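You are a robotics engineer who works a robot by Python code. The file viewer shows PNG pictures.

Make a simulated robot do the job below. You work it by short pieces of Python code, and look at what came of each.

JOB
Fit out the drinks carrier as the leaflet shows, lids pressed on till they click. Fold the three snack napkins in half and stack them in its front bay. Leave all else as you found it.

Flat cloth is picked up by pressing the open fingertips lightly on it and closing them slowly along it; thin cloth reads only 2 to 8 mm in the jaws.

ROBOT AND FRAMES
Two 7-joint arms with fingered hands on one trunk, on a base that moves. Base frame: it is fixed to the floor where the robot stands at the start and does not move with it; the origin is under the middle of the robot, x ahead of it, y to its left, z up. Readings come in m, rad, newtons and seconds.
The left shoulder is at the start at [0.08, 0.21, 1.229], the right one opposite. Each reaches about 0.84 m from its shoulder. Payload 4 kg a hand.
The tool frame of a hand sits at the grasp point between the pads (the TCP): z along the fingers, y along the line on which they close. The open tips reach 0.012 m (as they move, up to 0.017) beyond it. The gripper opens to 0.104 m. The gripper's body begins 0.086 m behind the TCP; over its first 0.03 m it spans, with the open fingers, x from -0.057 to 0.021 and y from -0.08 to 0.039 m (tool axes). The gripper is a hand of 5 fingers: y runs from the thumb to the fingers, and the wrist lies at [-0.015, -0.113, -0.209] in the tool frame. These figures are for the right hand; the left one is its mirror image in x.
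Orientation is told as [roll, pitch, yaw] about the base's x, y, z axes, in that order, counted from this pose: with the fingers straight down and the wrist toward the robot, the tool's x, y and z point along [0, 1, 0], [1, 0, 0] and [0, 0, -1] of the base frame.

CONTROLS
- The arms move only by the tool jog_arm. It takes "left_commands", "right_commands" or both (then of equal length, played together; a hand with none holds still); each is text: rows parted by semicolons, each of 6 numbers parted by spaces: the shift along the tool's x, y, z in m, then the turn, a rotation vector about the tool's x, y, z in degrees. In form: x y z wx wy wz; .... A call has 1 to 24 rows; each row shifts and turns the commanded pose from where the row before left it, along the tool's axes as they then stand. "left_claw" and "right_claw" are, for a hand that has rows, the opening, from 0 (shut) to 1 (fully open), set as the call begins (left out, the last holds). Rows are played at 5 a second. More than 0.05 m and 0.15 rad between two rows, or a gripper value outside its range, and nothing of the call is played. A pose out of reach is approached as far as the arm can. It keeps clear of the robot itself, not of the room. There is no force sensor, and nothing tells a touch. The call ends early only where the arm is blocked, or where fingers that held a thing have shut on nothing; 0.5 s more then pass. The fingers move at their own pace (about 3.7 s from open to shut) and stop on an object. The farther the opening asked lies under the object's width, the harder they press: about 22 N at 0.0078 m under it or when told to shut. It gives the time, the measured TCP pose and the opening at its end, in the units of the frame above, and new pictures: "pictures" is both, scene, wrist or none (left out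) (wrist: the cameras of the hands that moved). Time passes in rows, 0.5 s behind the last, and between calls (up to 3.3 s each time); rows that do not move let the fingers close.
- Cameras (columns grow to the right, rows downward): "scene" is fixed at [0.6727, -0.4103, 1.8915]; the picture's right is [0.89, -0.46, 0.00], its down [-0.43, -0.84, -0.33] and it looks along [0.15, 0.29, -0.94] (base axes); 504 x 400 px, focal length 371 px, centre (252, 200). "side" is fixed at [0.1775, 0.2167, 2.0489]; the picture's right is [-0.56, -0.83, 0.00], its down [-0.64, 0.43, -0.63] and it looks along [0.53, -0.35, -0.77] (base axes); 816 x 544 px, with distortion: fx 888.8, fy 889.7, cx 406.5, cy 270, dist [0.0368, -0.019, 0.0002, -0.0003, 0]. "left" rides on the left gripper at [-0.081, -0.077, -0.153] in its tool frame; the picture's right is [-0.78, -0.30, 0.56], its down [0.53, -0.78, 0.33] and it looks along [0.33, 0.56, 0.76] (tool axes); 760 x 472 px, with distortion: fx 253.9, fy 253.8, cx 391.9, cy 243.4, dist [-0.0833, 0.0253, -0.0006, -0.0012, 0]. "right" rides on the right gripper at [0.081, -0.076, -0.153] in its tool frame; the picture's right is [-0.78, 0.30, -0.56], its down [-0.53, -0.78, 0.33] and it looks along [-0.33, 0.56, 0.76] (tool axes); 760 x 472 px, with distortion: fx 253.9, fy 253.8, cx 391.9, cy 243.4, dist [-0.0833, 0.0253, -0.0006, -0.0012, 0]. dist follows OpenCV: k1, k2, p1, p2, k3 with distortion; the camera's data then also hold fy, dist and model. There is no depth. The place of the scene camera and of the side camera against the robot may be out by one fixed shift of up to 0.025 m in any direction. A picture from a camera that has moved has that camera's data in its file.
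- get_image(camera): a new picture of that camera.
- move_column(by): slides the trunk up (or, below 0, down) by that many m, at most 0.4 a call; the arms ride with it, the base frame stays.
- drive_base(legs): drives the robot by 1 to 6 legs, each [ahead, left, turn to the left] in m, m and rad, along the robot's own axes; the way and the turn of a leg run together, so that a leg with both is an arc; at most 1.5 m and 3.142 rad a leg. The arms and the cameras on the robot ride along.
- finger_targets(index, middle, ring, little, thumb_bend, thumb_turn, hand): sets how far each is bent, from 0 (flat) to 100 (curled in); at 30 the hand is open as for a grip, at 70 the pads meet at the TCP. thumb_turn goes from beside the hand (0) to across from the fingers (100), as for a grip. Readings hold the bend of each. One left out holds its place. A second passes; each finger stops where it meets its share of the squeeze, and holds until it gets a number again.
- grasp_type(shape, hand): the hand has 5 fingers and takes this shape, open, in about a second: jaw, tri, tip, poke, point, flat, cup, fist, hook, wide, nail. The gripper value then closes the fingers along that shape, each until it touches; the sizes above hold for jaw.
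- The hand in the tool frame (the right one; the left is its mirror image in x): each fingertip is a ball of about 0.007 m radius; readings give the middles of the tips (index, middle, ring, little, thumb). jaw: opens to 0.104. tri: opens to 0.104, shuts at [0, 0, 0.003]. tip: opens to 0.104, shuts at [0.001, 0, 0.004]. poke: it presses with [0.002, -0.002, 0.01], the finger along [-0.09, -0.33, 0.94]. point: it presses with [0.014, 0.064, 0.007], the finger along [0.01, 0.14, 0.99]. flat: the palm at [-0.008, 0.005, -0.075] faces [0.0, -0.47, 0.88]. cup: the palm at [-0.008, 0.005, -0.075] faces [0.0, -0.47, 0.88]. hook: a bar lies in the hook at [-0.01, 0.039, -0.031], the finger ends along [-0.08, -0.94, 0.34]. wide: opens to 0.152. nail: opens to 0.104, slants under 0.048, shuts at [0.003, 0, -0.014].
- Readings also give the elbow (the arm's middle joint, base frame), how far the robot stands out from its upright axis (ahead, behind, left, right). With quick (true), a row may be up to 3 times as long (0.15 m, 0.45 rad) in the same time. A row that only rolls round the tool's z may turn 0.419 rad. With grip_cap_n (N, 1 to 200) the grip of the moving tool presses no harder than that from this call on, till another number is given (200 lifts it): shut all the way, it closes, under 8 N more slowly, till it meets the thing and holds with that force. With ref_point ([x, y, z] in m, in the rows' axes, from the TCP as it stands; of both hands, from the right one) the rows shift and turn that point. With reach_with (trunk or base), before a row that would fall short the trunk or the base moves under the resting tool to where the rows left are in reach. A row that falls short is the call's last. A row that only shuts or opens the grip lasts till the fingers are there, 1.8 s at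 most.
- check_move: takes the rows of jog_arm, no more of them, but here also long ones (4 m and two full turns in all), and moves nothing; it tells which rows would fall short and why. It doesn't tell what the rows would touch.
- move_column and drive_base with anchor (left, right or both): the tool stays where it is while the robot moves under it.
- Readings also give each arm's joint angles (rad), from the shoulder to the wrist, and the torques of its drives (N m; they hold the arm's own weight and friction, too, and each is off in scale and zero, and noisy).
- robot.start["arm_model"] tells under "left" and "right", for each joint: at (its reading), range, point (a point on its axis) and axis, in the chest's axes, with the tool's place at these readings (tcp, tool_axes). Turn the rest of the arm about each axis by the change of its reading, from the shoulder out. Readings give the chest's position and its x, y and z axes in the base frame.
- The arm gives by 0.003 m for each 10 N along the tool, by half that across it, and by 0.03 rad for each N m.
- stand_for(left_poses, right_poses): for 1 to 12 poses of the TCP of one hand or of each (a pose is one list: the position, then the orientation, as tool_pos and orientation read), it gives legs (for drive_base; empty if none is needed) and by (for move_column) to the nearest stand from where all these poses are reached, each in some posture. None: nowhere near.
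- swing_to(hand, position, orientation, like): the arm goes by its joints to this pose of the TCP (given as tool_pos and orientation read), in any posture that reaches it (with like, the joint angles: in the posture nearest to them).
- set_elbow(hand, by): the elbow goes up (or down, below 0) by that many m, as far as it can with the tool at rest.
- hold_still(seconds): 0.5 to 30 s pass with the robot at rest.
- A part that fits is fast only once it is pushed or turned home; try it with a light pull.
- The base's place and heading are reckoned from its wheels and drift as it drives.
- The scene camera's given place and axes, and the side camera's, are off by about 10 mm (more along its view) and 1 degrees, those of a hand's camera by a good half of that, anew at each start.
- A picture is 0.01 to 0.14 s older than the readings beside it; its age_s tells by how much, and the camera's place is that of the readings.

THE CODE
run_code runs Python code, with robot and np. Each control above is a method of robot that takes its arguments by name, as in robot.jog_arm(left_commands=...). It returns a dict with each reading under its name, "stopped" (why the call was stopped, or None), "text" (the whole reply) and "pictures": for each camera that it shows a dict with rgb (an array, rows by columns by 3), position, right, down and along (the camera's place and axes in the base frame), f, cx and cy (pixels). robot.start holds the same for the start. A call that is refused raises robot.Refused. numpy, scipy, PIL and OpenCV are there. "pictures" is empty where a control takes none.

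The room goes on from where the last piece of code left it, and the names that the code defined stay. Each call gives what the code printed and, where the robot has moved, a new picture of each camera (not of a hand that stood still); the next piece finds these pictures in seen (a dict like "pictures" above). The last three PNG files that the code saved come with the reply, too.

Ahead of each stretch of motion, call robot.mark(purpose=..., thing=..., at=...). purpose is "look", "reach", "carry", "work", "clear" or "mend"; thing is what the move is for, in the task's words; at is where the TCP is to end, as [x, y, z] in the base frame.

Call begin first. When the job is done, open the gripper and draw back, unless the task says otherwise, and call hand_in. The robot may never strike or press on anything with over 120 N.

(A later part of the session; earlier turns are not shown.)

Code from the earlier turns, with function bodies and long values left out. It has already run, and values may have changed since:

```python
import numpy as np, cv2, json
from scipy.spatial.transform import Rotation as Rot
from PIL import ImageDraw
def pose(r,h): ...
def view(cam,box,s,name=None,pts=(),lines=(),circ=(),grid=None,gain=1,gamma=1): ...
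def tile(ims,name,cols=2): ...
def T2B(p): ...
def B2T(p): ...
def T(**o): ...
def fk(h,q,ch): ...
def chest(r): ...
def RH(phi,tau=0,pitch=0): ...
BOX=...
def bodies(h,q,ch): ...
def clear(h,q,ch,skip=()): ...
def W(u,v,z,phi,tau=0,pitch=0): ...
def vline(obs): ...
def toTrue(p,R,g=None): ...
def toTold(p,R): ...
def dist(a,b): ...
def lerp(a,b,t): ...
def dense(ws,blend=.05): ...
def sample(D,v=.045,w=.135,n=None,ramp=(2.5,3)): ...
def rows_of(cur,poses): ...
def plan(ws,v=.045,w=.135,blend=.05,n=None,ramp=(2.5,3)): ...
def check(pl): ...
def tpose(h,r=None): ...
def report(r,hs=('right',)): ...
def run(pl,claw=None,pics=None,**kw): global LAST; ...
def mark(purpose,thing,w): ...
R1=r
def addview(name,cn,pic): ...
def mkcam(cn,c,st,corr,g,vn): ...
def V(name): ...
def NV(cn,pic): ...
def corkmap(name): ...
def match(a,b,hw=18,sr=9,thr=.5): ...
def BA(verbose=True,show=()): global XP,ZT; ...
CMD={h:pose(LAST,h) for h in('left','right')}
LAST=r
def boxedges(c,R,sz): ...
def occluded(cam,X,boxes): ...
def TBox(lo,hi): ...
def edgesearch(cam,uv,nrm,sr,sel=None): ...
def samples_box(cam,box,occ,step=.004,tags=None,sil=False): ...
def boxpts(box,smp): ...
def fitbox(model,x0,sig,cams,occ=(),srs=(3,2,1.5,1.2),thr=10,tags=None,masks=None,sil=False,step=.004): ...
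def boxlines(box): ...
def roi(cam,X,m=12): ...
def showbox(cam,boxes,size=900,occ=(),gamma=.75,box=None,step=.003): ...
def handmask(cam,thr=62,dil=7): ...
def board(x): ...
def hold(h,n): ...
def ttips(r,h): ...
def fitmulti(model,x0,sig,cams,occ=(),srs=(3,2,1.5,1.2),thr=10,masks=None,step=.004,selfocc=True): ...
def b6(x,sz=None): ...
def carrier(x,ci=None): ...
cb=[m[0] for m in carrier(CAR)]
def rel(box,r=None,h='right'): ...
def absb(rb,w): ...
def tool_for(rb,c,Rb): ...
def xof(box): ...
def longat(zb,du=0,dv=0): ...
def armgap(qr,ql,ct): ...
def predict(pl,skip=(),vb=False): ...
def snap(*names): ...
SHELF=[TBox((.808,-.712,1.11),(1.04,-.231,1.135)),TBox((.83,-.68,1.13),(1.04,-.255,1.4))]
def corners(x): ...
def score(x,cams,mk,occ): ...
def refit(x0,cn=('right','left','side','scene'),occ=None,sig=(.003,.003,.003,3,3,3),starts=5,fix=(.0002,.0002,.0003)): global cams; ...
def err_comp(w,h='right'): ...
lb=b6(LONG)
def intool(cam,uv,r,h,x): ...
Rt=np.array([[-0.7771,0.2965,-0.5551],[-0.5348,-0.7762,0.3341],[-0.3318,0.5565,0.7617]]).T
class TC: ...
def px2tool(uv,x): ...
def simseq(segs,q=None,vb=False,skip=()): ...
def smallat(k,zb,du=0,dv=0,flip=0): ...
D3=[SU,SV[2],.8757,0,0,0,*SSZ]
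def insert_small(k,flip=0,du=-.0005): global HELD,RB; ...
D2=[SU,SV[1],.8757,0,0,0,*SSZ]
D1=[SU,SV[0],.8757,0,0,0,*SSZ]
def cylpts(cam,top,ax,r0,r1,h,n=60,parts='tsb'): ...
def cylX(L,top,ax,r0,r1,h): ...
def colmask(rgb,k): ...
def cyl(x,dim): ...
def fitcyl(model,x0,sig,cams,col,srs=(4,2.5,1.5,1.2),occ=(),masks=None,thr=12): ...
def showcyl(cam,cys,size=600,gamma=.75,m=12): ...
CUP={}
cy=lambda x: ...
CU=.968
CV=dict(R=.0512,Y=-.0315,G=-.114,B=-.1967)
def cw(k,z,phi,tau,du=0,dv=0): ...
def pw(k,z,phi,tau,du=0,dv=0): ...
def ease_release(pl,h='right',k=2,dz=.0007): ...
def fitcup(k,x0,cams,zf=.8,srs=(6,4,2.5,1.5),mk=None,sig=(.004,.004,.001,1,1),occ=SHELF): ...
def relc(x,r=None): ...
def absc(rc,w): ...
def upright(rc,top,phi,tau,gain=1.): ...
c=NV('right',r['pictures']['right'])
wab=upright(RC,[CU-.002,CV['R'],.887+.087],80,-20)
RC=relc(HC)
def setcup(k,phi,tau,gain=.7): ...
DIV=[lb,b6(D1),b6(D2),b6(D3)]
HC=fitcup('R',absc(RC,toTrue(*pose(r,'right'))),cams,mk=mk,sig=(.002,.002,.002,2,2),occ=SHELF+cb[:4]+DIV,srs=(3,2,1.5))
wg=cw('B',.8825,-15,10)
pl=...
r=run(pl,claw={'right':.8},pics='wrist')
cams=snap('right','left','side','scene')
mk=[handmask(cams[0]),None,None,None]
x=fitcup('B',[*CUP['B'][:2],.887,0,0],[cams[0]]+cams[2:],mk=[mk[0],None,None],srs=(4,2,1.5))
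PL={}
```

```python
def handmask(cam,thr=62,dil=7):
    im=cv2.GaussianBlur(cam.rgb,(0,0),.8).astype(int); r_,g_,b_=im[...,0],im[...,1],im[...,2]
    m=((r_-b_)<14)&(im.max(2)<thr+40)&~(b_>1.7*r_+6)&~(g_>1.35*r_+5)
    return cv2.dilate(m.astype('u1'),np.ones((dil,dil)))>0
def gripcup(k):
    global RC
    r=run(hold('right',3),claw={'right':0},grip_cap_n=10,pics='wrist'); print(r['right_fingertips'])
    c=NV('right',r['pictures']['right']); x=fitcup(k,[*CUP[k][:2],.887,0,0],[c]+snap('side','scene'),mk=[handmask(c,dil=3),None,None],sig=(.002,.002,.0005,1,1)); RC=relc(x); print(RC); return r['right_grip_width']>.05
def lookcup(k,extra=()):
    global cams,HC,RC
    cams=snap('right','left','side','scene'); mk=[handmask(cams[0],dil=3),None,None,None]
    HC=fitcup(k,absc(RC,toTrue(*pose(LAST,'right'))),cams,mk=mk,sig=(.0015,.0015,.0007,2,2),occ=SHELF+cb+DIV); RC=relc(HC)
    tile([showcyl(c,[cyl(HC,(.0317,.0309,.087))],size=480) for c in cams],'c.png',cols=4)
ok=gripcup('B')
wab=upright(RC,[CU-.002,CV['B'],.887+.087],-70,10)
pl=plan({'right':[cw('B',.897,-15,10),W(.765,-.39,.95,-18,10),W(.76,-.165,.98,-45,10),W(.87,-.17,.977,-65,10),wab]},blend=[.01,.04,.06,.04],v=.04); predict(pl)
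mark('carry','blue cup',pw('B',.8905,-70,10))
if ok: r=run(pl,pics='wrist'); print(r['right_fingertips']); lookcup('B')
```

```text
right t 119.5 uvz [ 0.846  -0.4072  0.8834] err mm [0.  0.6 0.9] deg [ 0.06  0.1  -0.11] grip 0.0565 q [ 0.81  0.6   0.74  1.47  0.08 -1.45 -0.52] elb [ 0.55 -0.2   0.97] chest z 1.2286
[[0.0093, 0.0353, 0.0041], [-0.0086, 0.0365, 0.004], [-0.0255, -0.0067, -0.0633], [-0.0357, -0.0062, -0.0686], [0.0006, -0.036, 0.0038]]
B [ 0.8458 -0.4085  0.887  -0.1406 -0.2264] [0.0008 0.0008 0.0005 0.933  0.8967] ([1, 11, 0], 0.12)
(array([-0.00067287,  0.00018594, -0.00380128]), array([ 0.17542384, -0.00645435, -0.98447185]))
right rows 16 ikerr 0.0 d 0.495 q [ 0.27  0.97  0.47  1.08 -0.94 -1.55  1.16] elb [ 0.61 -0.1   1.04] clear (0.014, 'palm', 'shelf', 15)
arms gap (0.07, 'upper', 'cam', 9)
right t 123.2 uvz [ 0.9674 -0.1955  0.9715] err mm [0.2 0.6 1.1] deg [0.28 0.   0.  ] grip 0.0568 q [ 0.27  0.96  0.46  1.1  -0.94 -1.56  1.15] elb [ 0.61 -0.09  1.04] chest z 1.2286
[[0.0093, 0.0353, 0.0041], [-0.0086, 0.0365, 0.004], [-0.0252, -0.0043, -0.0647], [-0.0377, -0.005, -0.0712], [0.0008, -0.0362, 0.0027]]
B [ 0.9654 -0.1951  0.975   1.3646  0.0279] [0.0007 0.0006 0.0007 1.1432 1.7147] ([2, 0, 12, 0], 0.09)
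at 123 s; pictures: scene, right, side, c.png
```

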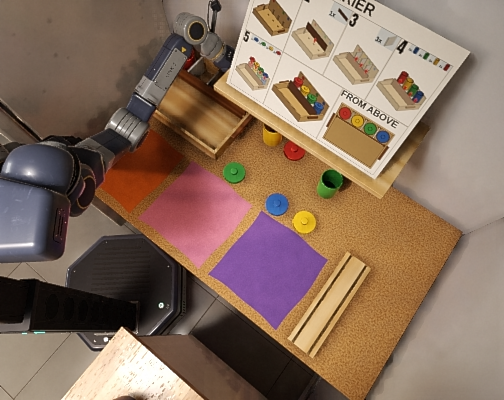

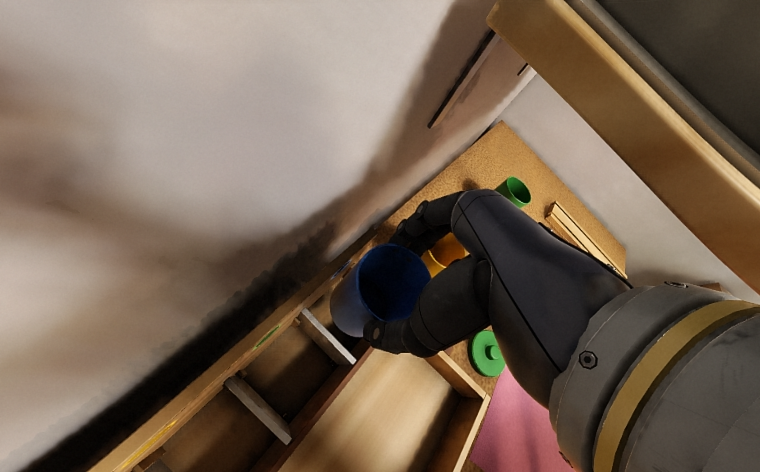

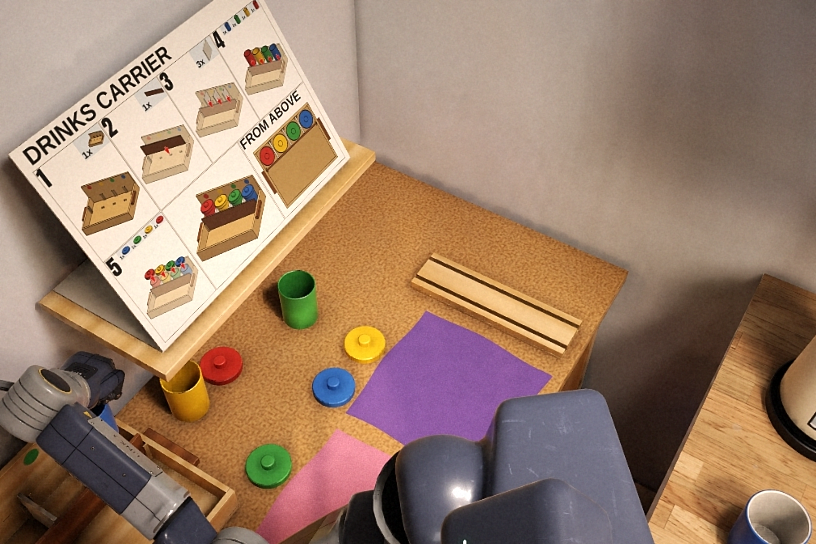

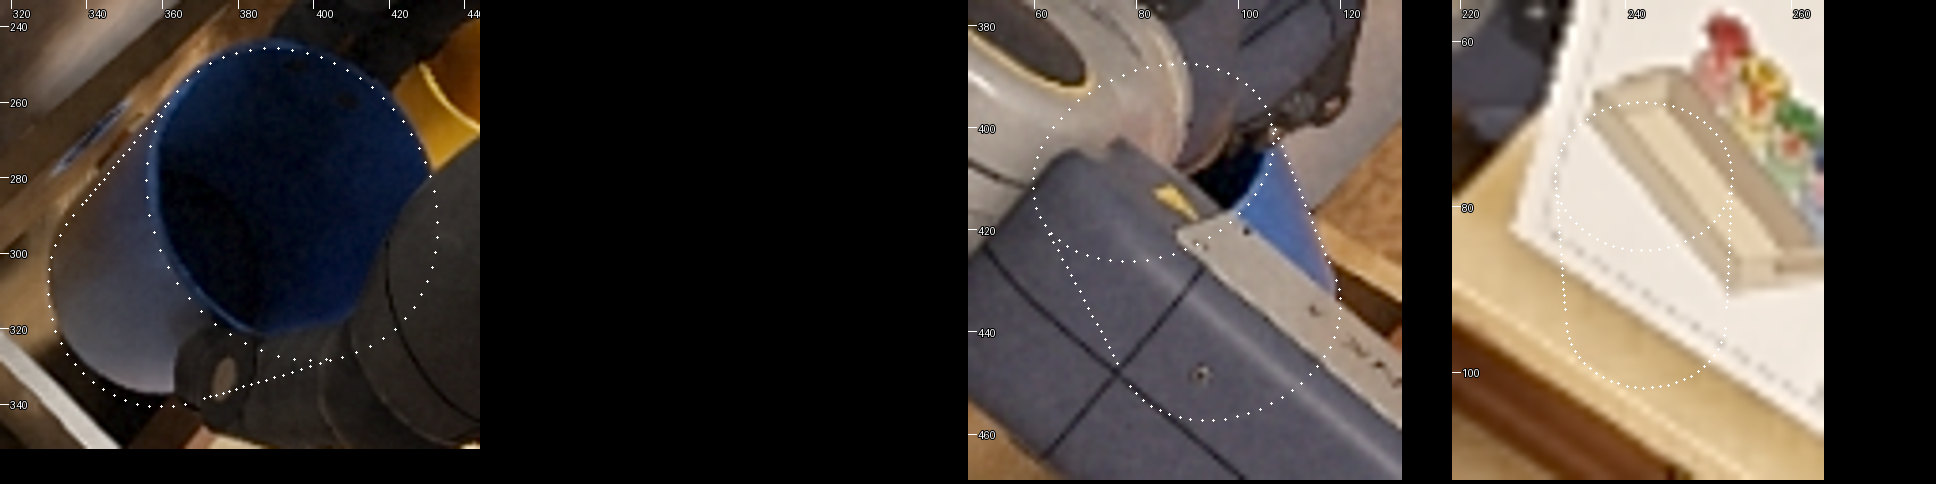

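```python
def bright(c,g=.55):
    c=c.copy(); c.rgb=((cv2.GaussianBlur(c.rgb,(0,0),.5)/255.)**g*255).astype('u1'); c.raw=True; return c
def colmask(rgb,k):
    r,g,b=[rgb[...,i].astype('f4')+4 for i in range(3)]; s=r+g+b
    return {'R':(r-1.75*g)/s,'G':(g-r*1.02-np.maximum(0,b-g*.95))/s,'B':(b-r*.98-np.maximum(0,g-b))/s,'Y':(np.minimum(g-.62*r,(g-2.6*b)*.3))/s}[k]
RC=(np.array([-0.0006,0.0002,-0.0042]),np.array([0.1736,0,-0.9848]))
x0=absc(RC,toTrue(*pose(LAST,'right'))); print(x0)
cb_=[bright(cams[0]),cams[2]]
HC,sd,q=fitcyl(lambda x:[(cyl(x,(.0317,.0309,.087)),'tsbk')],x0,(.0015,.0015,.0007,2,2),cb_,'B',srs=(3,2,1.5),thr=7); print(np.round(HC,4),np.round(sd,4),q)
tile([showcyl(c,[cyl(HC,(.0317,.0309,.087))],size=800) for c in cb_],'c.png')
```

```text
[ 0.96625076 -0.19616994  0.97552496  0.66108704  0.02644988]
[ 0.9661 -0.1958  0.9759  0.6077 -1.3909] [0.0002 0.0004 0.0004 0.3548 0.3645] ([35, 26], 0.16)
at 123 s; pictures: c.png
```

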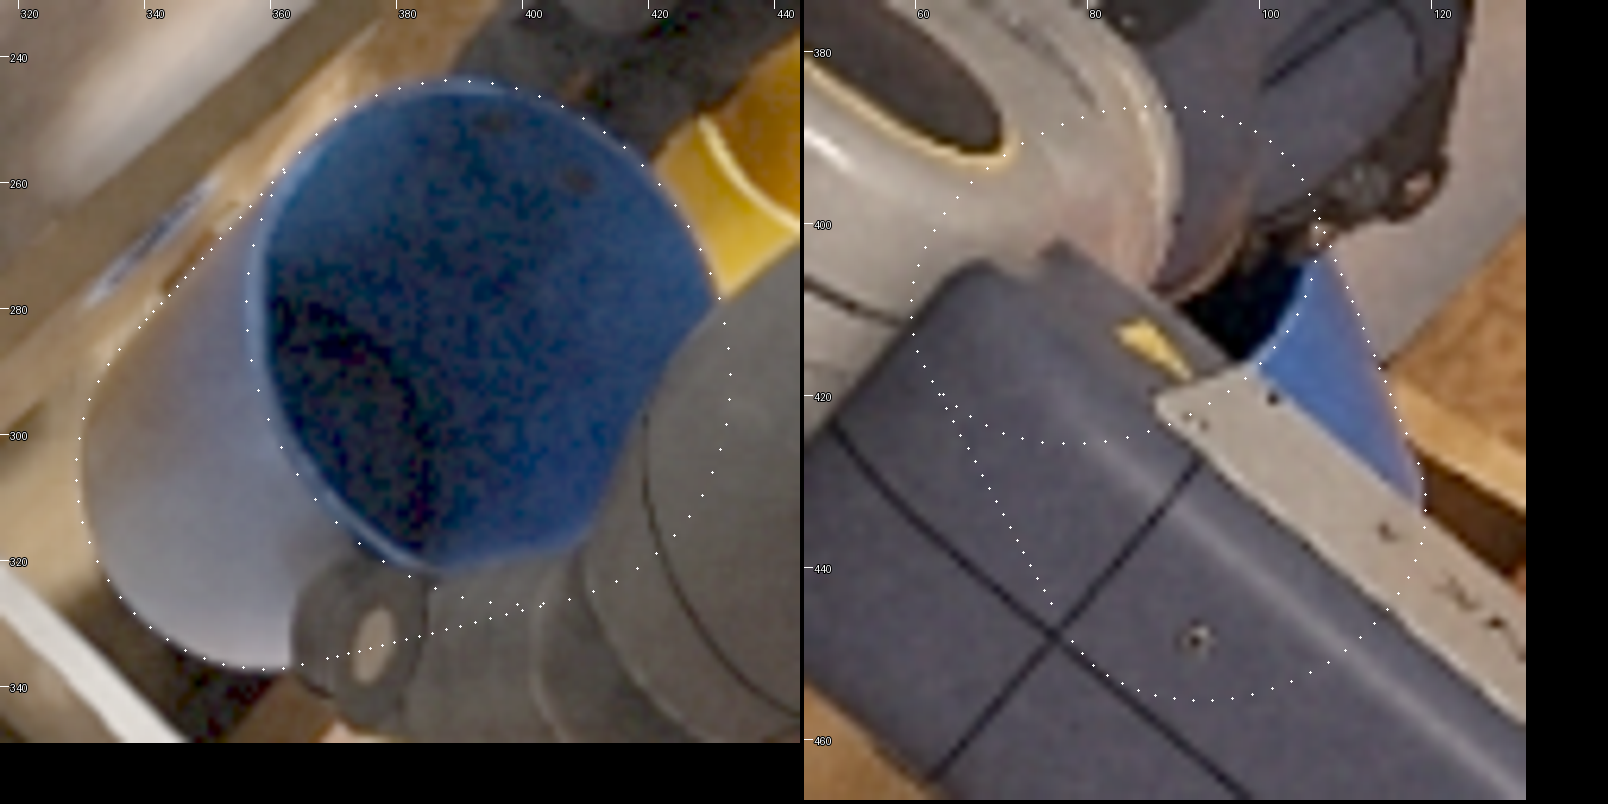

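```python
RC=relc(HC); CU=.9685
r=setcup('B',-70,10)
def wristpts(h,q,ch):
    p,R,ps,ax=fk(h,q,ch); a=ax[5]; e1=np.cross(a,[0,0,1.]); e1/=np.linalg.norm(e1); e2=np.cross(a,e1); t=np.linspace(0,2*np.pi,24,endpoint=False)[:,None]
    return np.concatenate([ps[5]+s*a+rr*(np.cos(t)*e1+np.sin(t)*e2) for s,rr in((-.044,.032),(-.036,.037),(-.018,.037),(0,.037),(.018,.037),(.036,.037),(.044,.032))])
def campts(h,q,ch):
    p,R=fk(h,q,ch)[:2]; m=np.diag([1 if h=='right' else -1,1,1.])
    L=np.array([[a,b,c] for a in(-.014,0,.014) for b in(-.014,0,.014) for c in(-.026,-.012,.002)])
    return p+((np.array([.0811,-.0768,-.1526])+L@Rt.T)@m)@R.T
_clear_old=clear
def clear(h,q,ch,skip=()):
    best=[]; B=[(n,c[None],r_) for n,c,r_ in bodies(h,q,ch) if n not in('wrist','cam')]+[('wrist',wristpts(h,q,ch),0),('cam',campts(h,q,ch),0)]
    for n,c,r_ in B:
        c=B2T(c)
        for b,(lo,hi) in BOX.items():
            if b in skip: continue
            best.append((round(float(np.linalg.norm(np.maximum(0,np.maximum(np.array(lo)-c,c-np.array(hi))),axis=1).min()-r_),3),n,b))
    return min(best)
sdv,scv=snap('side','scene'); ctq=toTrue(*chest(LAST)); q=np.array(LAST['right_joint angles'])
ims=[]
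for cam in(sdv,scv):
    X=np.r_[wristpts('right',q,ctq),campts('right',q,ctq)]; b=roi(cam,X,10); s=min(14,800/max(b[2]-b[0],b[3]-b[1])); im=view(cam,b,s,gamma=.7); d=ImageDraw.Draw(im)
    for u,v in (cam.proj(X)-b[:2])*s: d.ellipse([u-1,v-1,u+1,v+1],fill=(0,255,255))
    ims.append(im)
tile(ims,'c.png')
CUP['G'][:2]=[.8913,-.5838]
segs=[('to G',[pw('B',.93,-70,10,-.004),W(.775,-.21,.93,-55,15),W(.775,-.56,.89,-45,20),cw('G',.8825,-45,20,-.075,-.03),cw('G',.8825,-45,20)],[.025,.08,.05,.02]),
('place G',[cw('G',.895,-45,20,-.004),W(.80,-.54,.908,-45,20),W(.76,-.45,.95,-45,20),W(.76,-.15,.98,-55,20),pw('G',.975,-70,20,-.004),pw('G',.89,-70,20)],[.006,.02,.04,.08,.02]),
('to Y',[pw('G',.93,-70,20,-.004),W(.785,-.19,.93,-55,22),W(.80,-.38,.89,-50,25),cw('Y',.8825,-50,25,-.075,-.028),cw('Y',.8825,-50,25)],[.025,.08,.03,.02]),
('place Y',[cw('Y',.891,-50,25,-.004),W(.83,-.336,.903,-50,25),W(.77,-.33,.945,-50,25),W(.77,-.12,.98,-55,25),pw('Y',.975,-70,25,-.004),pw('Y',.89,-70,25)],[.006,.02,.03,.08,.02])]
q=simseq(segs,skip=('cups',))
```

```text
right rows 10 ikerr 0.0 d 0.515 q [ 0.29  0.87  0.48  0.95 -0.93 -1.41  1.29] elb [ 0.59 -0.11  1.02] clear (0.014, 'cam', 'wall', 1)
arms gap (0.12, 'upper', 'cam', 7)
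right t 125.5 uvz [ 0.9699 -0.1966  0.8913] err mm [0.4 0.4 1.6] deg [ 0.08 -0.23  0.01] grip 0.0559 q [ 0.28  0.86  0.47  0.98 -0.92 -1.42  1.28] elb [ 0.59 -0.1   1.02] chest z 1.2286
[[0.0093, 0.0353, 0.0041], [-0.0086, 0.0365, 0.004], [-0.0252, -0.0043, -0.0647], [-0.0377, -0.005, -0.0712], [0.0008, -0.0362, 0.0027]] cup [ 0.9686 -0.1968  0.8957 -0.2098 -0.652 ]
to G 18 err 0.0 d 0.528 q [ 1.18  0.95  0.79  0.86 -0.12 -1.08 -0.27] max6 1.6 elb [ 0.61 -0.3   1.04] (0.014, 'wrist', 'shelf', 17) (0.077, 'upper', 'cam', 4)
place G 20 err 0.0 d 0.502 q [ 0.09  0.81  0.53  1.03 -0.97 -1.33  1.52] max6 1.73 elb [ 0.56 -0.08  1.01] (0.009, 'cam', 'shelf', 1) (0.056, 'upper', 'cam', 13)
to Y 15 err 0.0 d 0.433 q [ 0.44  0.62  0.85  1.4  -0.27 -1.07  0.38] max6 1.51 elb [ 0.55 -0.15  0.98] (0.003, 'wrist', 'shelf', 14) (0.062, 'upper', 'cam', 3)
place Y 18 err 0.0 d 0.522 q [-0.04  0.86  0.53  0.91 -1.06 -1.3   1.75] max6 1.66 elb [ 0.55 -0.05  1.02] (0.0, 'wrist', 'shelf', 0) (0.039, 'elbow', 'cam', 11)
at 126 s; pictures: scene, right, side, c.png
```

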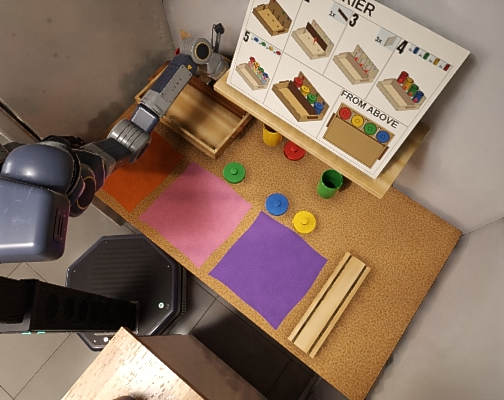

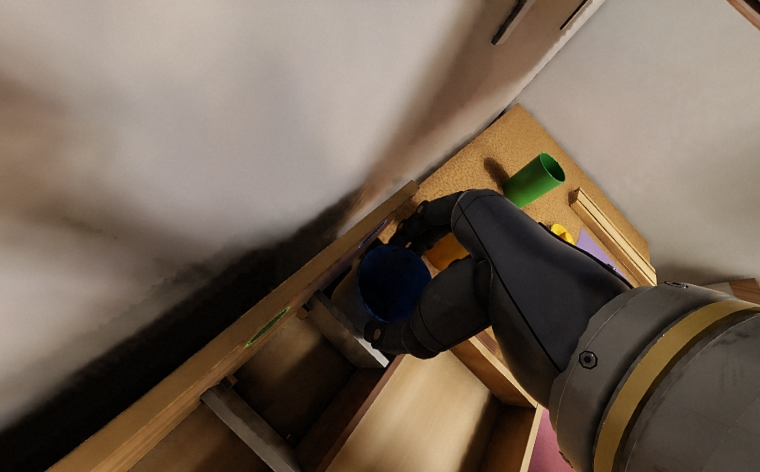

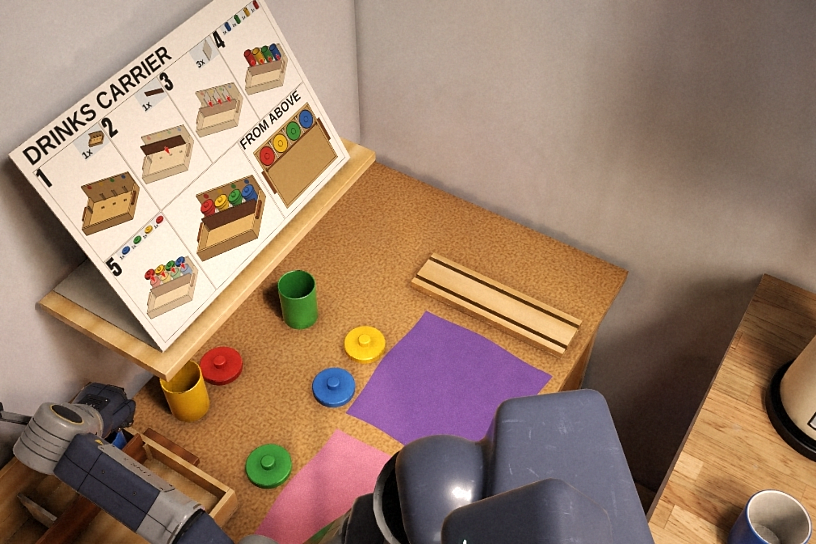

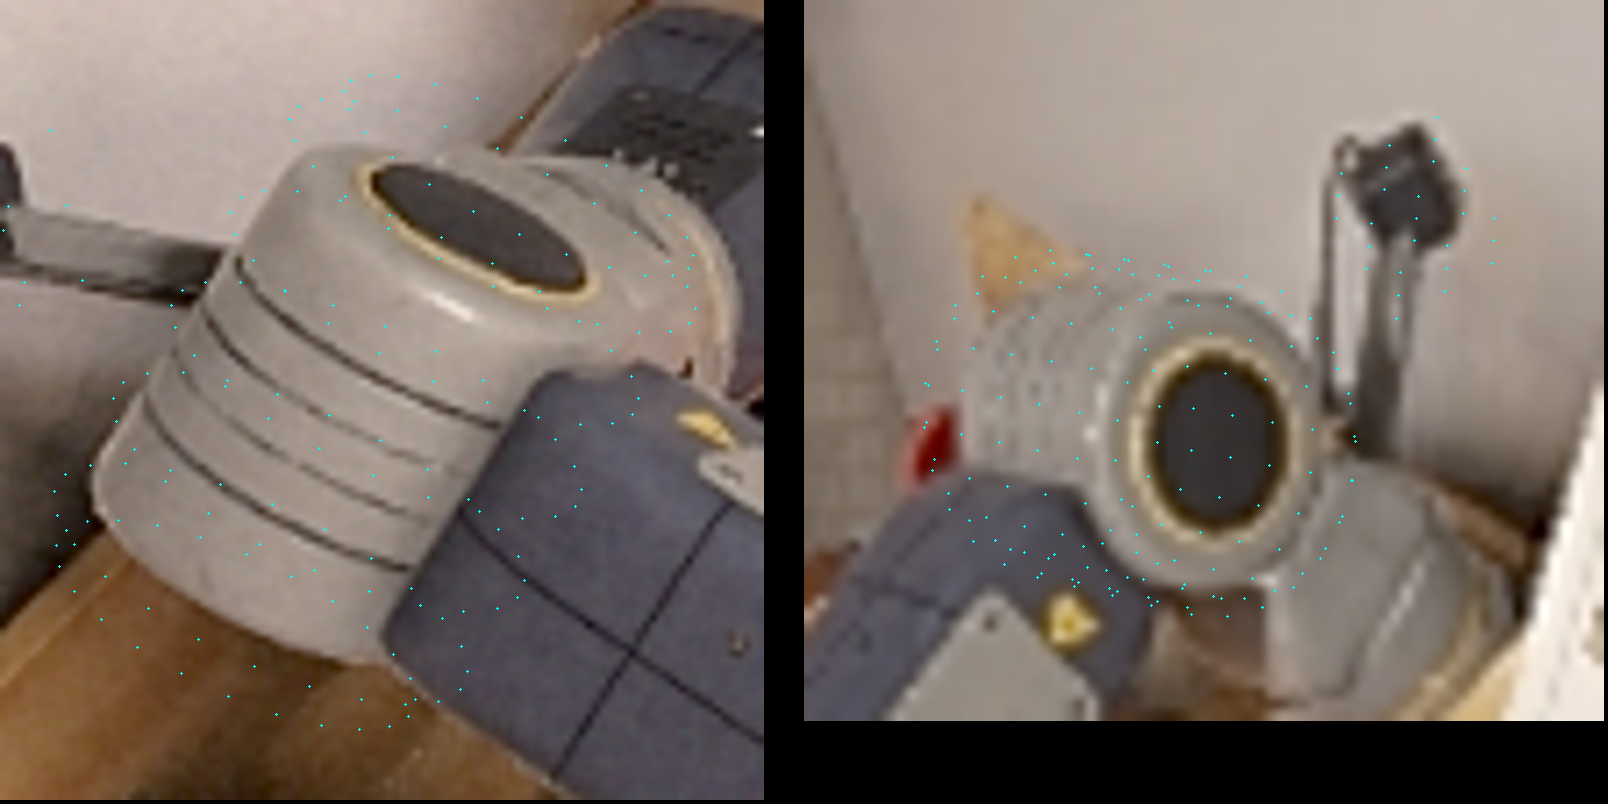

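```python
def wristpts(h,q,ch):
    p,R,ps,ax=fk(h,q,ch); a=ax[5]; e1=np.cross(a,[0,0,1.]); e1/=np.linalg.norm(e1); e2=np.cross(a,e1); t=np.linspace(0,2*np.pi,24,endpoint=False)[:,None]
    return np.concatenate([ps[5]+s*a+rr*(np.cos(t)*e1+np.sin(t)*e2) for s,rr in((-.039,.028),(-.032,.034),(-.016,.034),(0,.034),(.016,.034),(.032,.034),(.039,.028))])
def campts(h,q,ch):
    p,R=fk(h,q,ch)[:2]; m=np.diag([1 if h=='right' else -1,1,1.])
    L=np.array([[a,b,c] for a in(-.013,0,.013) for b in(-.013,0,.013) for c in(-.036,-.02,-.004)])
    return p+((np.array([.0811,-.0768,-.1526])+L@Rt.T)@m)@R.T
# fingertips seen in the side picture tell how the FK sits; draw the camera with the told pose
p,R=toTrue(*pose(LAST,'right')); L=np.array([[a,b,c] for a in(-.013,.013) for b in(-.013,.013) for c in(-.036,-.004)]); X=p+(np.array([.0811,-.0768,-.1526])+L@Rt.T)@R.T
sv=V('side1'); p1,R1_=pose(R1,'right'); X1=p1+(np.array([.0811,-.0768,-.1526])+L@Rt.T)@R1_.T
tile([view(scv,roi(scv,X,12),14,pts=list(X),gamma=.7),view(sv,roi(sv,X1,12),12,pts=list(X1),gamma=.7),view(V('scene1'),roi(V('scene1'),X1,12),14,pts=list(X1),gamma=.7)],'c.png',cols=3)
print('shelf underside',T(side=(167.5,381.5),left=(228,60.5)))
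BOX['shelf']=((.808,-.712,1.112),(1.07,-.231,1.135))
segs=[('to G',[pw('B',.93,-70,10,-.004),W(.775,-.21,.93,-55,15),W(.775,-.56,.89,-45,20),cw('G',.8825,-45,20,-.075,-.03),cw('G',.8825,-45,20)],[.025,.08,.05,.02]),
('place G',[cw('G',.889,-45,20,-.004),W(.815,-.538,.891,-45,20),W(.79,-.52,.935,-45,20),W(.76,-.42,.96,-45,20),W(.76,-.15,.98,-55,20),pw('G',.975,-70,20,-.004),pw('G',.89,-70,20)],[.004,.012,.02,.04,.08,.02]),
('to Y',[pw('G',.93,-70,20,-.004),W(.785,-.19,.93,-55,22),W(.80,-.38,.885,-50,27),cw('Y',.882,-50,27,-.075,-.028),cw('Y',.882,-50,27)],[.025,.08,.03,.02]),
('place Y',[cw('Y',.887,-50,27,-.004),W(.828,-.348,.889,-50,27),W(.80,-.345,.93,-50,27),W(.77,-.31,.96,-50,27),W(.77,-.12,.98,-55,27),pw('Y',.975,-70,27,-.004),pw('Y',.89,-70,27)],[.004,.01,.02,.03,.08,.02])]
q=simseq(segs,skip=('cups',))
```

```text
shelf underside (array([ 0.8106, -0.2339,  1.1128]), array([-0.2,  0.3,  0.1, -0.3]))
to G 18 err 0.0 d 0.528 q [ 1.18  0.95  0.79  0.86 -0.12 -1.08 -0.27] max6 1.6 elb [ 0.61 -0.3   1.04] (0.019, 'cam', 'shelf', 15) (0.077, 'upper', 'cam', 4)
place G 21 err 0.0 d 0.502 q [ 0.09  0.81  0.52  1.03 -0.96 -1.33  1.52] max6 1.74 elb [ 0.56 -0.08  1.01] (0.012, 'cam', 'shelf', 1) (0.057, 'upper', 'cam', 13)
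to Y 15 err 0.0 d 0.431 q [ 0.44  0.61  0.87  1.41 -0.23 -1.06  0.37] max6 1.51 elb [ 0.55 -0.15  0.97] (0.015, 'wrist', 'shelf', 14) (0.063, 'upper', 'cam', 3)
place Y 18 err 0.0 d 0.517 q [-0.06  0.84  0.53  0.94 -1.06 -1.28  1.77] max6 1.64 elb [ 0.55 -0.05  1.02] (0.013, 'cam', 'shelf', 0) (0.039, 'elbow', 'cam', 11)
at 126 s; pictures: none, as the robot has not moved
```

View /workdir/runs/start0/c.png

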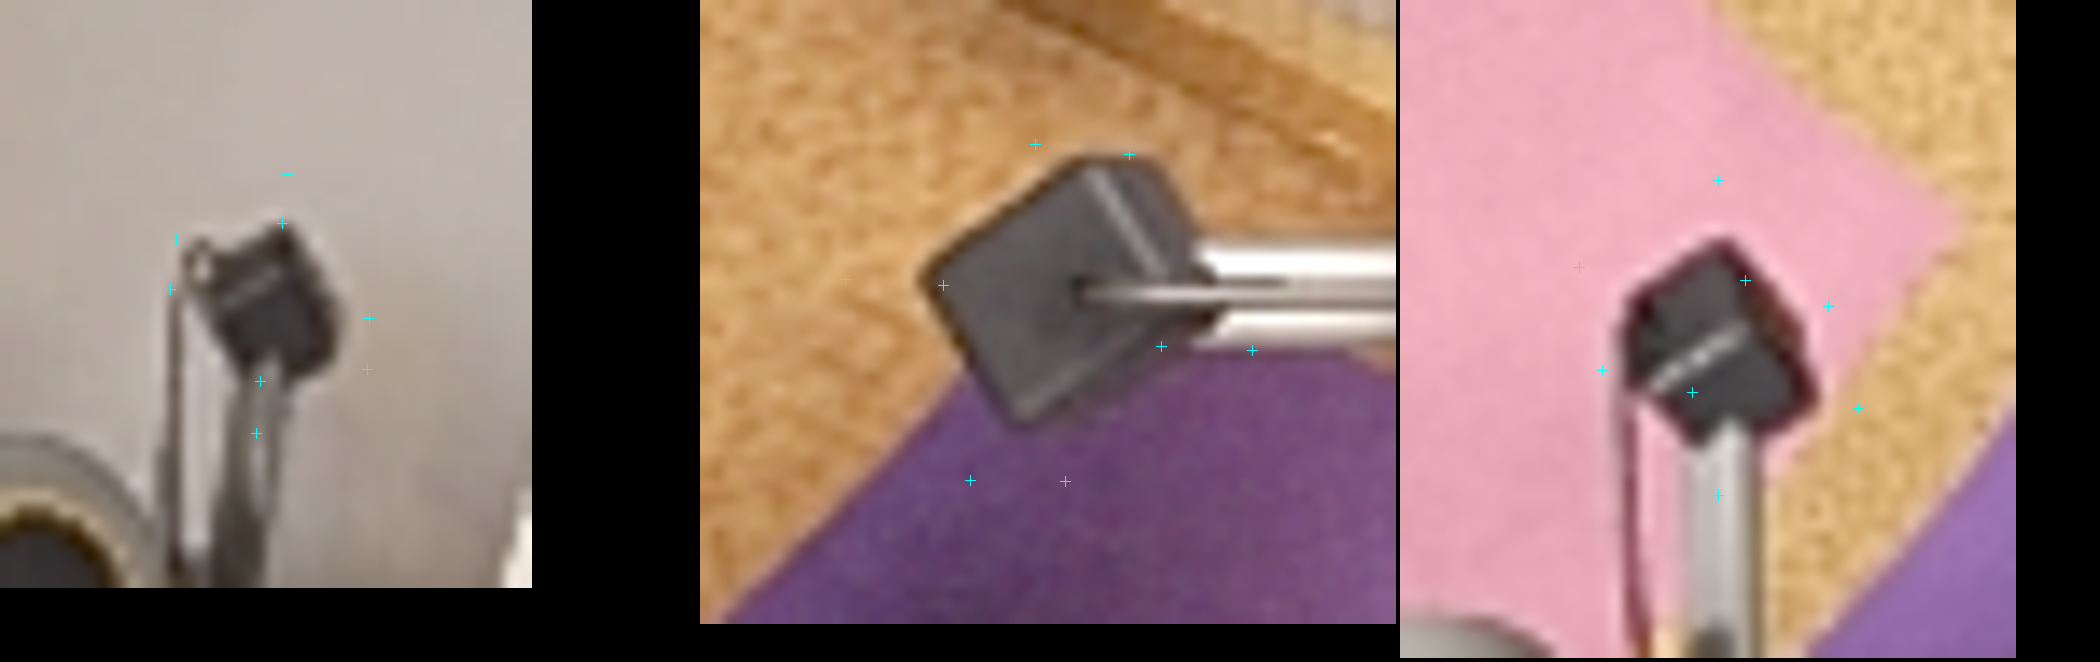

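```python
wg=cw('G',.8825,-45,20); wpre=cw('G',.8825,-45,20,-.07,-.033)
pl=ease_release(plan({'right':[pw('B',.93,-70,10,-.006),W(.775,-.21,.93,-55,15),W(.775,-.57,.888,-45,20),wpre]},blend=[.02,.08,.04],v=.046),k=3,dz=.0004); predict(pl,skip=('cups',))
mark('reach','green cup',wg)
r=run(pl,claw={'right':1.},pics='wrist'); print(r['right_fingertips'])
cams=snap('right','left','side','scene'); mk=[handmask(cams[0]),None,None,None]
x=fitcup('G',[*CUP['G'][:2],.887,0,0],[cams[0]]+cams[2:],mk=[mk[0],None,None],srs=(4,2,1.5)); CUP['G'][:2]=x[:2]
PL['B']=fitcup('B',[CU,CV['B'],.8955,0,0],[cams[2]],occ=SHELF+cb[:4]+DIV,sig=(.003,.003,.0005,.3,.3),srs=(3,2,1.5))
def tipgap(pl,k,rad=.0317):
    tp=np.array(LAST['right_fingertips'])[[0,1,4]]; D=dense([CMD['right']]+[pl['right'][i] for i in range(len(pl['right']))],0.0001)
    return round(min(np.hypot(*(B2T(toTrue(p,R)[0]+tp@toTrue(p,R)[1].T)[:,:2]-CUP[k][:2]).T).min() for p,R in D)-rad-.007,4)
wg=cw('G',.8825,-45,20); pl=plan({'right':[wg]},v=.025); print('tip gap',tipgap(pl,'G')); predict(pl,skip=('cups',))
```

```text
right rows 20 ikerr 0.0 d 0.51 q [ 1.28  0.89  0.82  0.99 -0.04 -1.21 -0.42] elb [ 0.59 -0.31  1.03] clear (0.023, 'cam', 'wall', 0)
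arms gap (0.077, 'upper', 'cam', 7)
right t 132.0 uvz [ 0.8217 -0.6158  0.8841] err mm [0.4 1.  1.6] deg [ 0.08 -0.08 -0.02] grip 0.0959 q [ 1.28  0.88  0.79  1.   -0.01 -1.23 -0.4 ] elb [ 0.59 -0.31  1.03] chest z 1.2286
[[0.0094, 0.057, 0.0034], [-0.0088, 0.0589, 0.0039], [-0.025, -0.0064, -0.0557], [-0.0363, -0.0087, -0.0622], [0.0, -0.059, 0.0014]]
G [ 0.89   -0.5831  0.8859 -0.4354 -0.953 ] [0.0004 0.0002 0.0004 0.2228 0.2901] ([92, 90, 69], 0.33)
B [ 0.9676 -0.1963  0.8955 -0.0633  0.0365] [0.0005 0.0003 0.0005 0.2865 0.2964] ([47], 0.27)
tip gap 0.012
right rows 6 ikerr 0.0 d 0.526 q [ 1.19  0.93  0.76  0.88 -0.09 -1.09 -0.25] elb [ 0.61 -0.3   1.04] clear (0.019, 'cam', 'shelf', 2)
arms gap (0.188, 'upper', 'cam', 0)
at 132 s; pictures: scene, right, side
```

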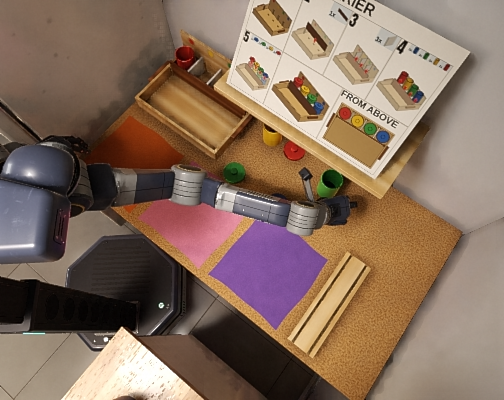

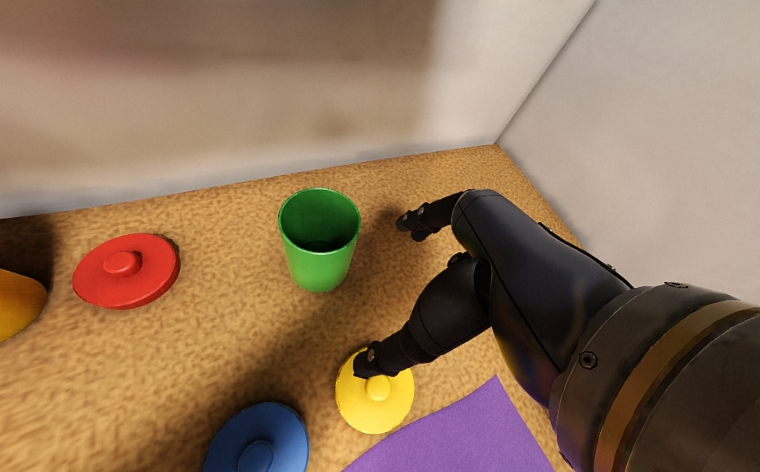

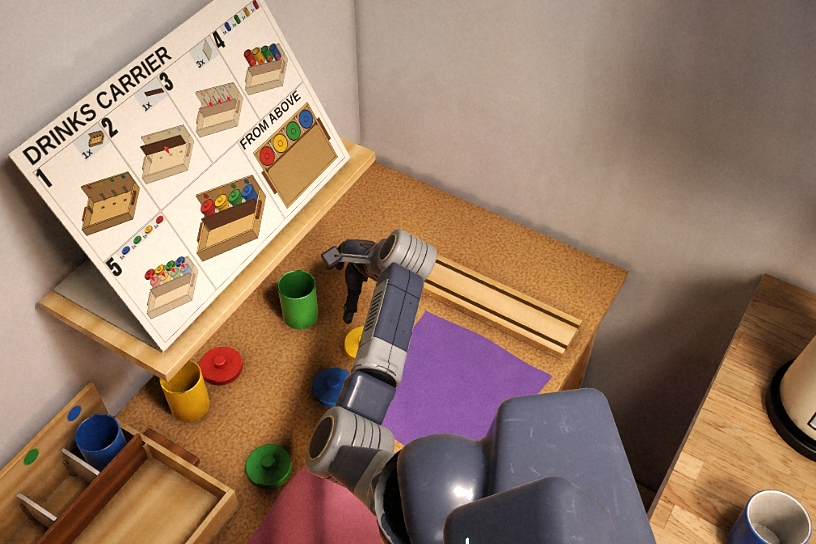

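```python
CUP['G'][:2]=[.8905,-.5834]
wg=W(CUP['G'][0]-.001,CUP['G'][1]-.0012,.8803,-45,20)
r=run(plan({'right':[wg]},v=.025))
def gripcup(k):
    global RC
    r=run(hold('right',3),claw={'right':0},grip_cap_n=10,pics='wrist'); print(r['right_fingertips'])
    c=NV('right',r['pictures']['right']); x=fitcup(k,[*CUP[k][:2],.887,0,0],[c]+snap('side','scene'),mk=[handmask(c,dil=3),None,None],sig=(.002,.002,.0005,1,1)); RC=relc(x); print(RC); return .05<r['right_grip_width']<.066
ok=gripcup('G')
wab=upright(RC,[CU-.002,CV['G'],.887+.087],-70,20)
pl=plan({'right':[cw('G',.8875,-45,20,-.004),W(.815,-.538,.890,-45,20),W(.79,-.52,.935,-45,20),W(.76,-.42,.96,-45,20),W(.76,-.14,.98,-55,20),wab]},blend=[.004,.012,.02,.04,.08],v=.036); predict(pl,skip=('cups',))
mark('carry','green cup',pw('G',.8905,-70,20))
if ok: r=run(pl,pics='wrist'); print(r['right_fingertips']); lookcup('G')
```

```text
right t 135.7 uvz [ 0.8896 -0.5833  0.8816] err mm [0.1 1.3 1.3] deg [-0.    0.   -0.13] grip 0.0959 q [ 1.19  0.92  0.75  0.88 -0.08 -1.1  -0.25] elb [ 0.61 -0.29  1.04] chest z 1.2286
right t 138.4 uvz [ 0.8893 -0.5835  0.8818] err mm [-0.2  1.1  1.5] deg [-0.08 -0.08 -0.13] grip 0.066 q [ 1.19  0.92  0.75  0.89 -0.08 -1.1  -0.25] elb [ 0.61 -0.29  1.04] chest z 1.2286
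[[0.0091, 0.0459, 0.0059], [-0.0094, 0.038, 0.0039], [-0.0243, -0.0067, -0.0624], [-0.0355, -0.0065, -0.0681], [0.0017, -0.0336, 0.0033]]
G [ 0.8918 -0.5842  0.8873  0.3922  0.1206] [0.0005 0.0005 0.0004 0.3686 0.3955] ([36, 66, 8], 0.32)
(array([ 0.00320341,  0.00226364, -0.00472969]), array([ 0.33880813,  0.00833651, -0.94081856]))
right rows 23 ikerr 0.0 d 0.483 q [ 0.11  0.89  0.42  1.14 -0.94 -1.52  1.41] elb [ 0.58 -0.07  1.03] clear (0.013, 'cam', 'shelf', 1)
arms gap (0.065, 'upper', 'cam', 17)
at 138 s; pictures: scene, right, side
```

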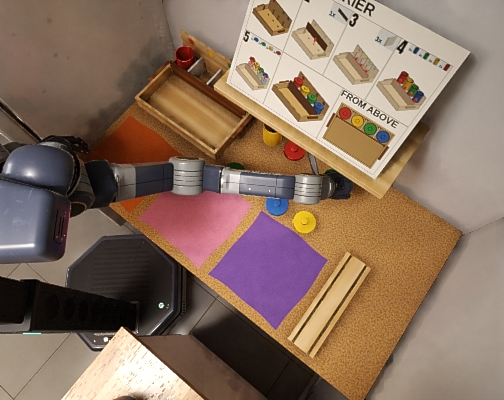

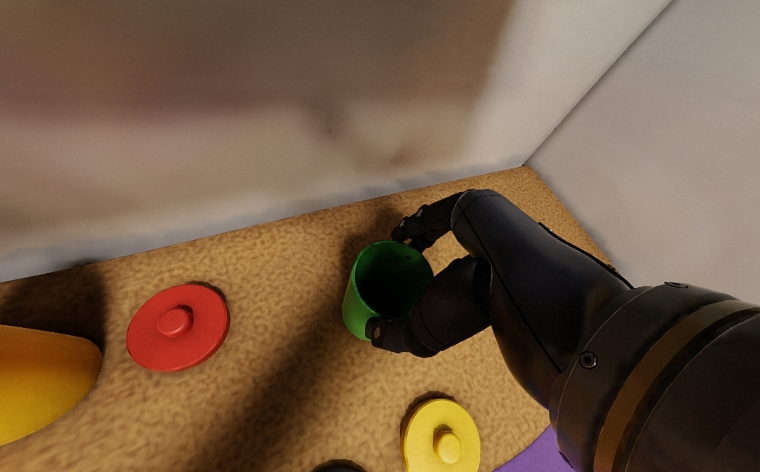

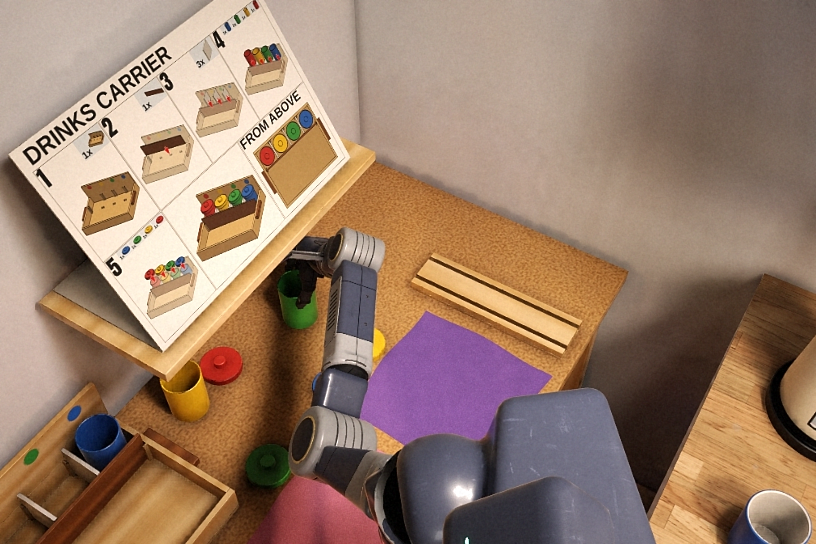

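```python
c=snap('right')[0]
print(LAST['right_bend'])
tile([view(NV('right',LAST['pictures']['right']),(335,195,475,365),6,gamma=.45,circ=[(t,.007) for t in ttips(LAST,'right')[[0,1,4]]]),view(c,(335,195,475,365),6,gamma=.45)],'c.png')
```

```text
[38.0, 46.0, 100.0, 100.0, 49.0, 99.0]
at 138 s; pictures: c.png
```

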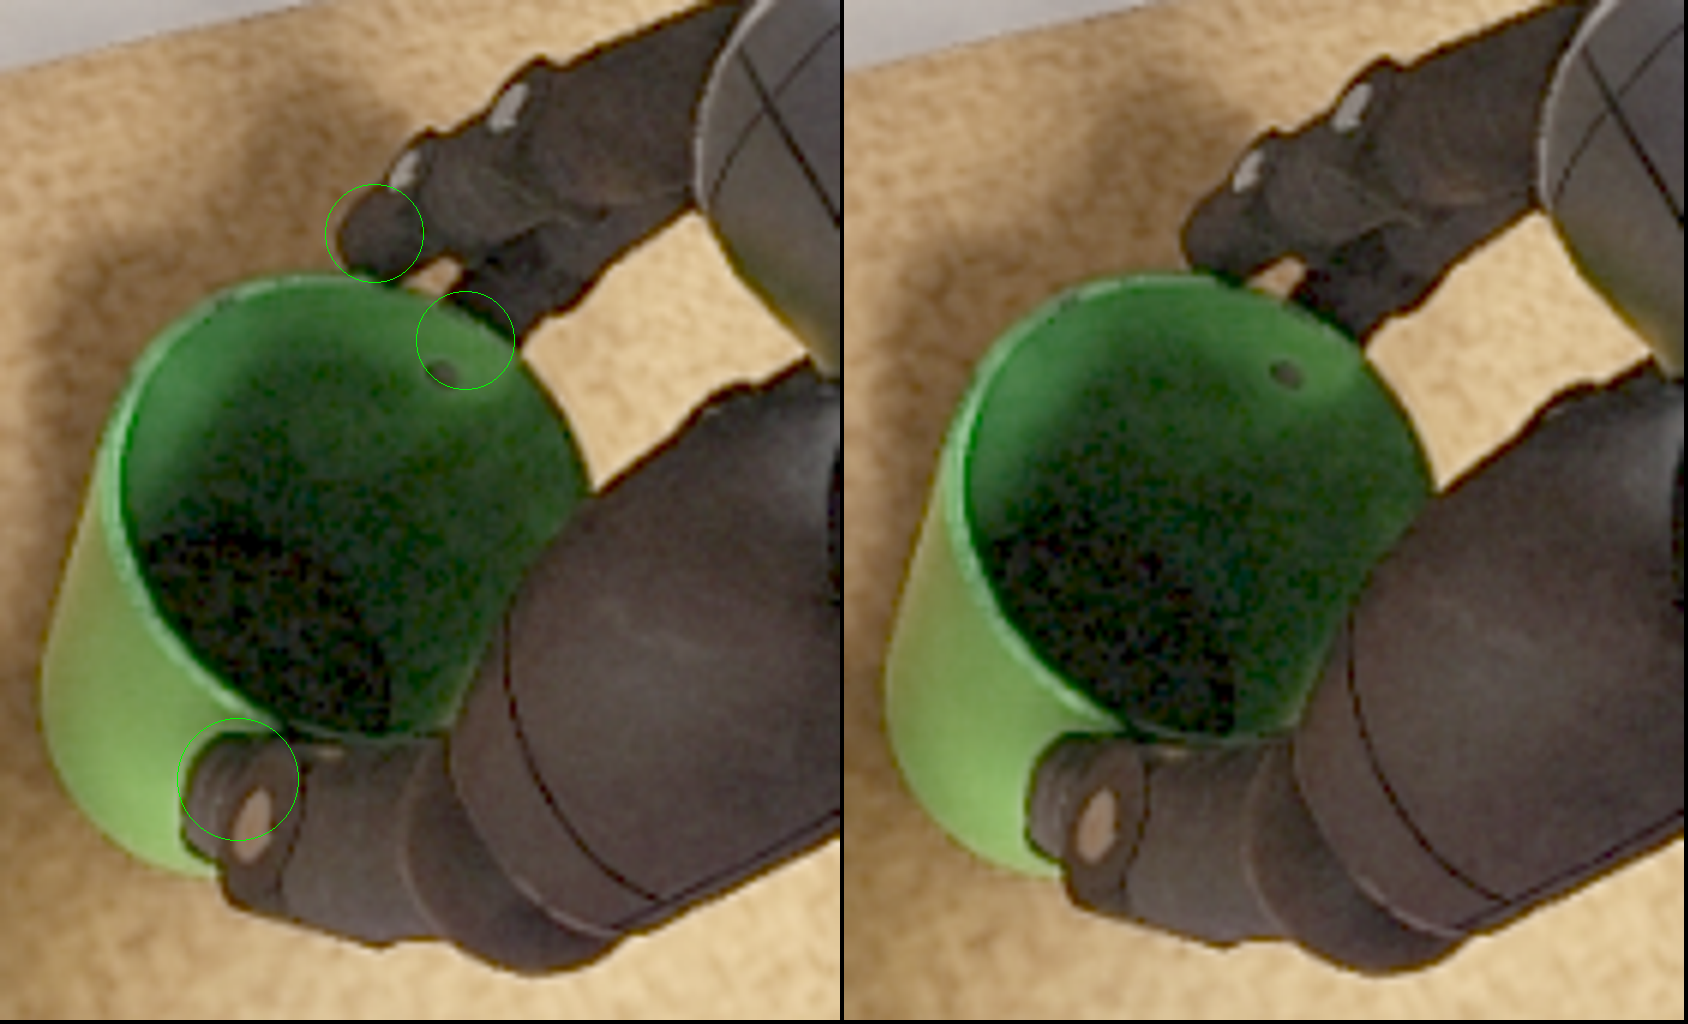

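```python
mark('mend','green cup',toTrue(*CMD['right']))
r=robot.finger_targets(index=50,hand='right'); LAST=r; report(r); print(r['right_fingertips'],r['right_bend'],r['right_shape']); print(r['text'][:300])
c=snap('right')[0]; view(c,(335,195,475,365),5,'c.png',gamma=.45,circ=[(t,.007) for t in ttips(LAST,'right')[[0,1,4]]])
```

```text
right t 139.3 uvz [ 0.8893 -0.5835  0.8818] err mm [-0.2  1.1  1.5] deg [-0.08 -0.08 -0.13] grip 0.0662 q [ 1.19  0.92  0.75  0.89 -0.08 -1.1  -0.25] elb [ 0.61 -0.29  1.04] chest z 1.2286
[[0.006, 0.047, 0.0066], [-0.0094, 0.038, 0.0039], [-0.0249, -0.0064, -0.0645], [-0.037, -0.0059, -0.0693], [0.0017, -0.0336, 0.0033]] [38.0, 46.0, 100.0, 100.0, 49.0, 100.0] fingers
time_s: 139.3
left_tool_pos: [0.3902, 0.2582, 0.8751]
left_orientation: [0.0, 0.002, 0.438]
left_grip_width: 0.1036
left_shape: jaw
left_bend: [30.0, 30.0, 30.0, 30.0, 30.0, 97.0]
left_fingertips: [[-0.0055, 0.0574, 0.0034], [0.0106, 0.0588, 0.0042], [0.0282, 0.0598, -0.0001], [0.0428, 0.0571, -0.01
at 139 s; pictures: scene, side, c.png
```

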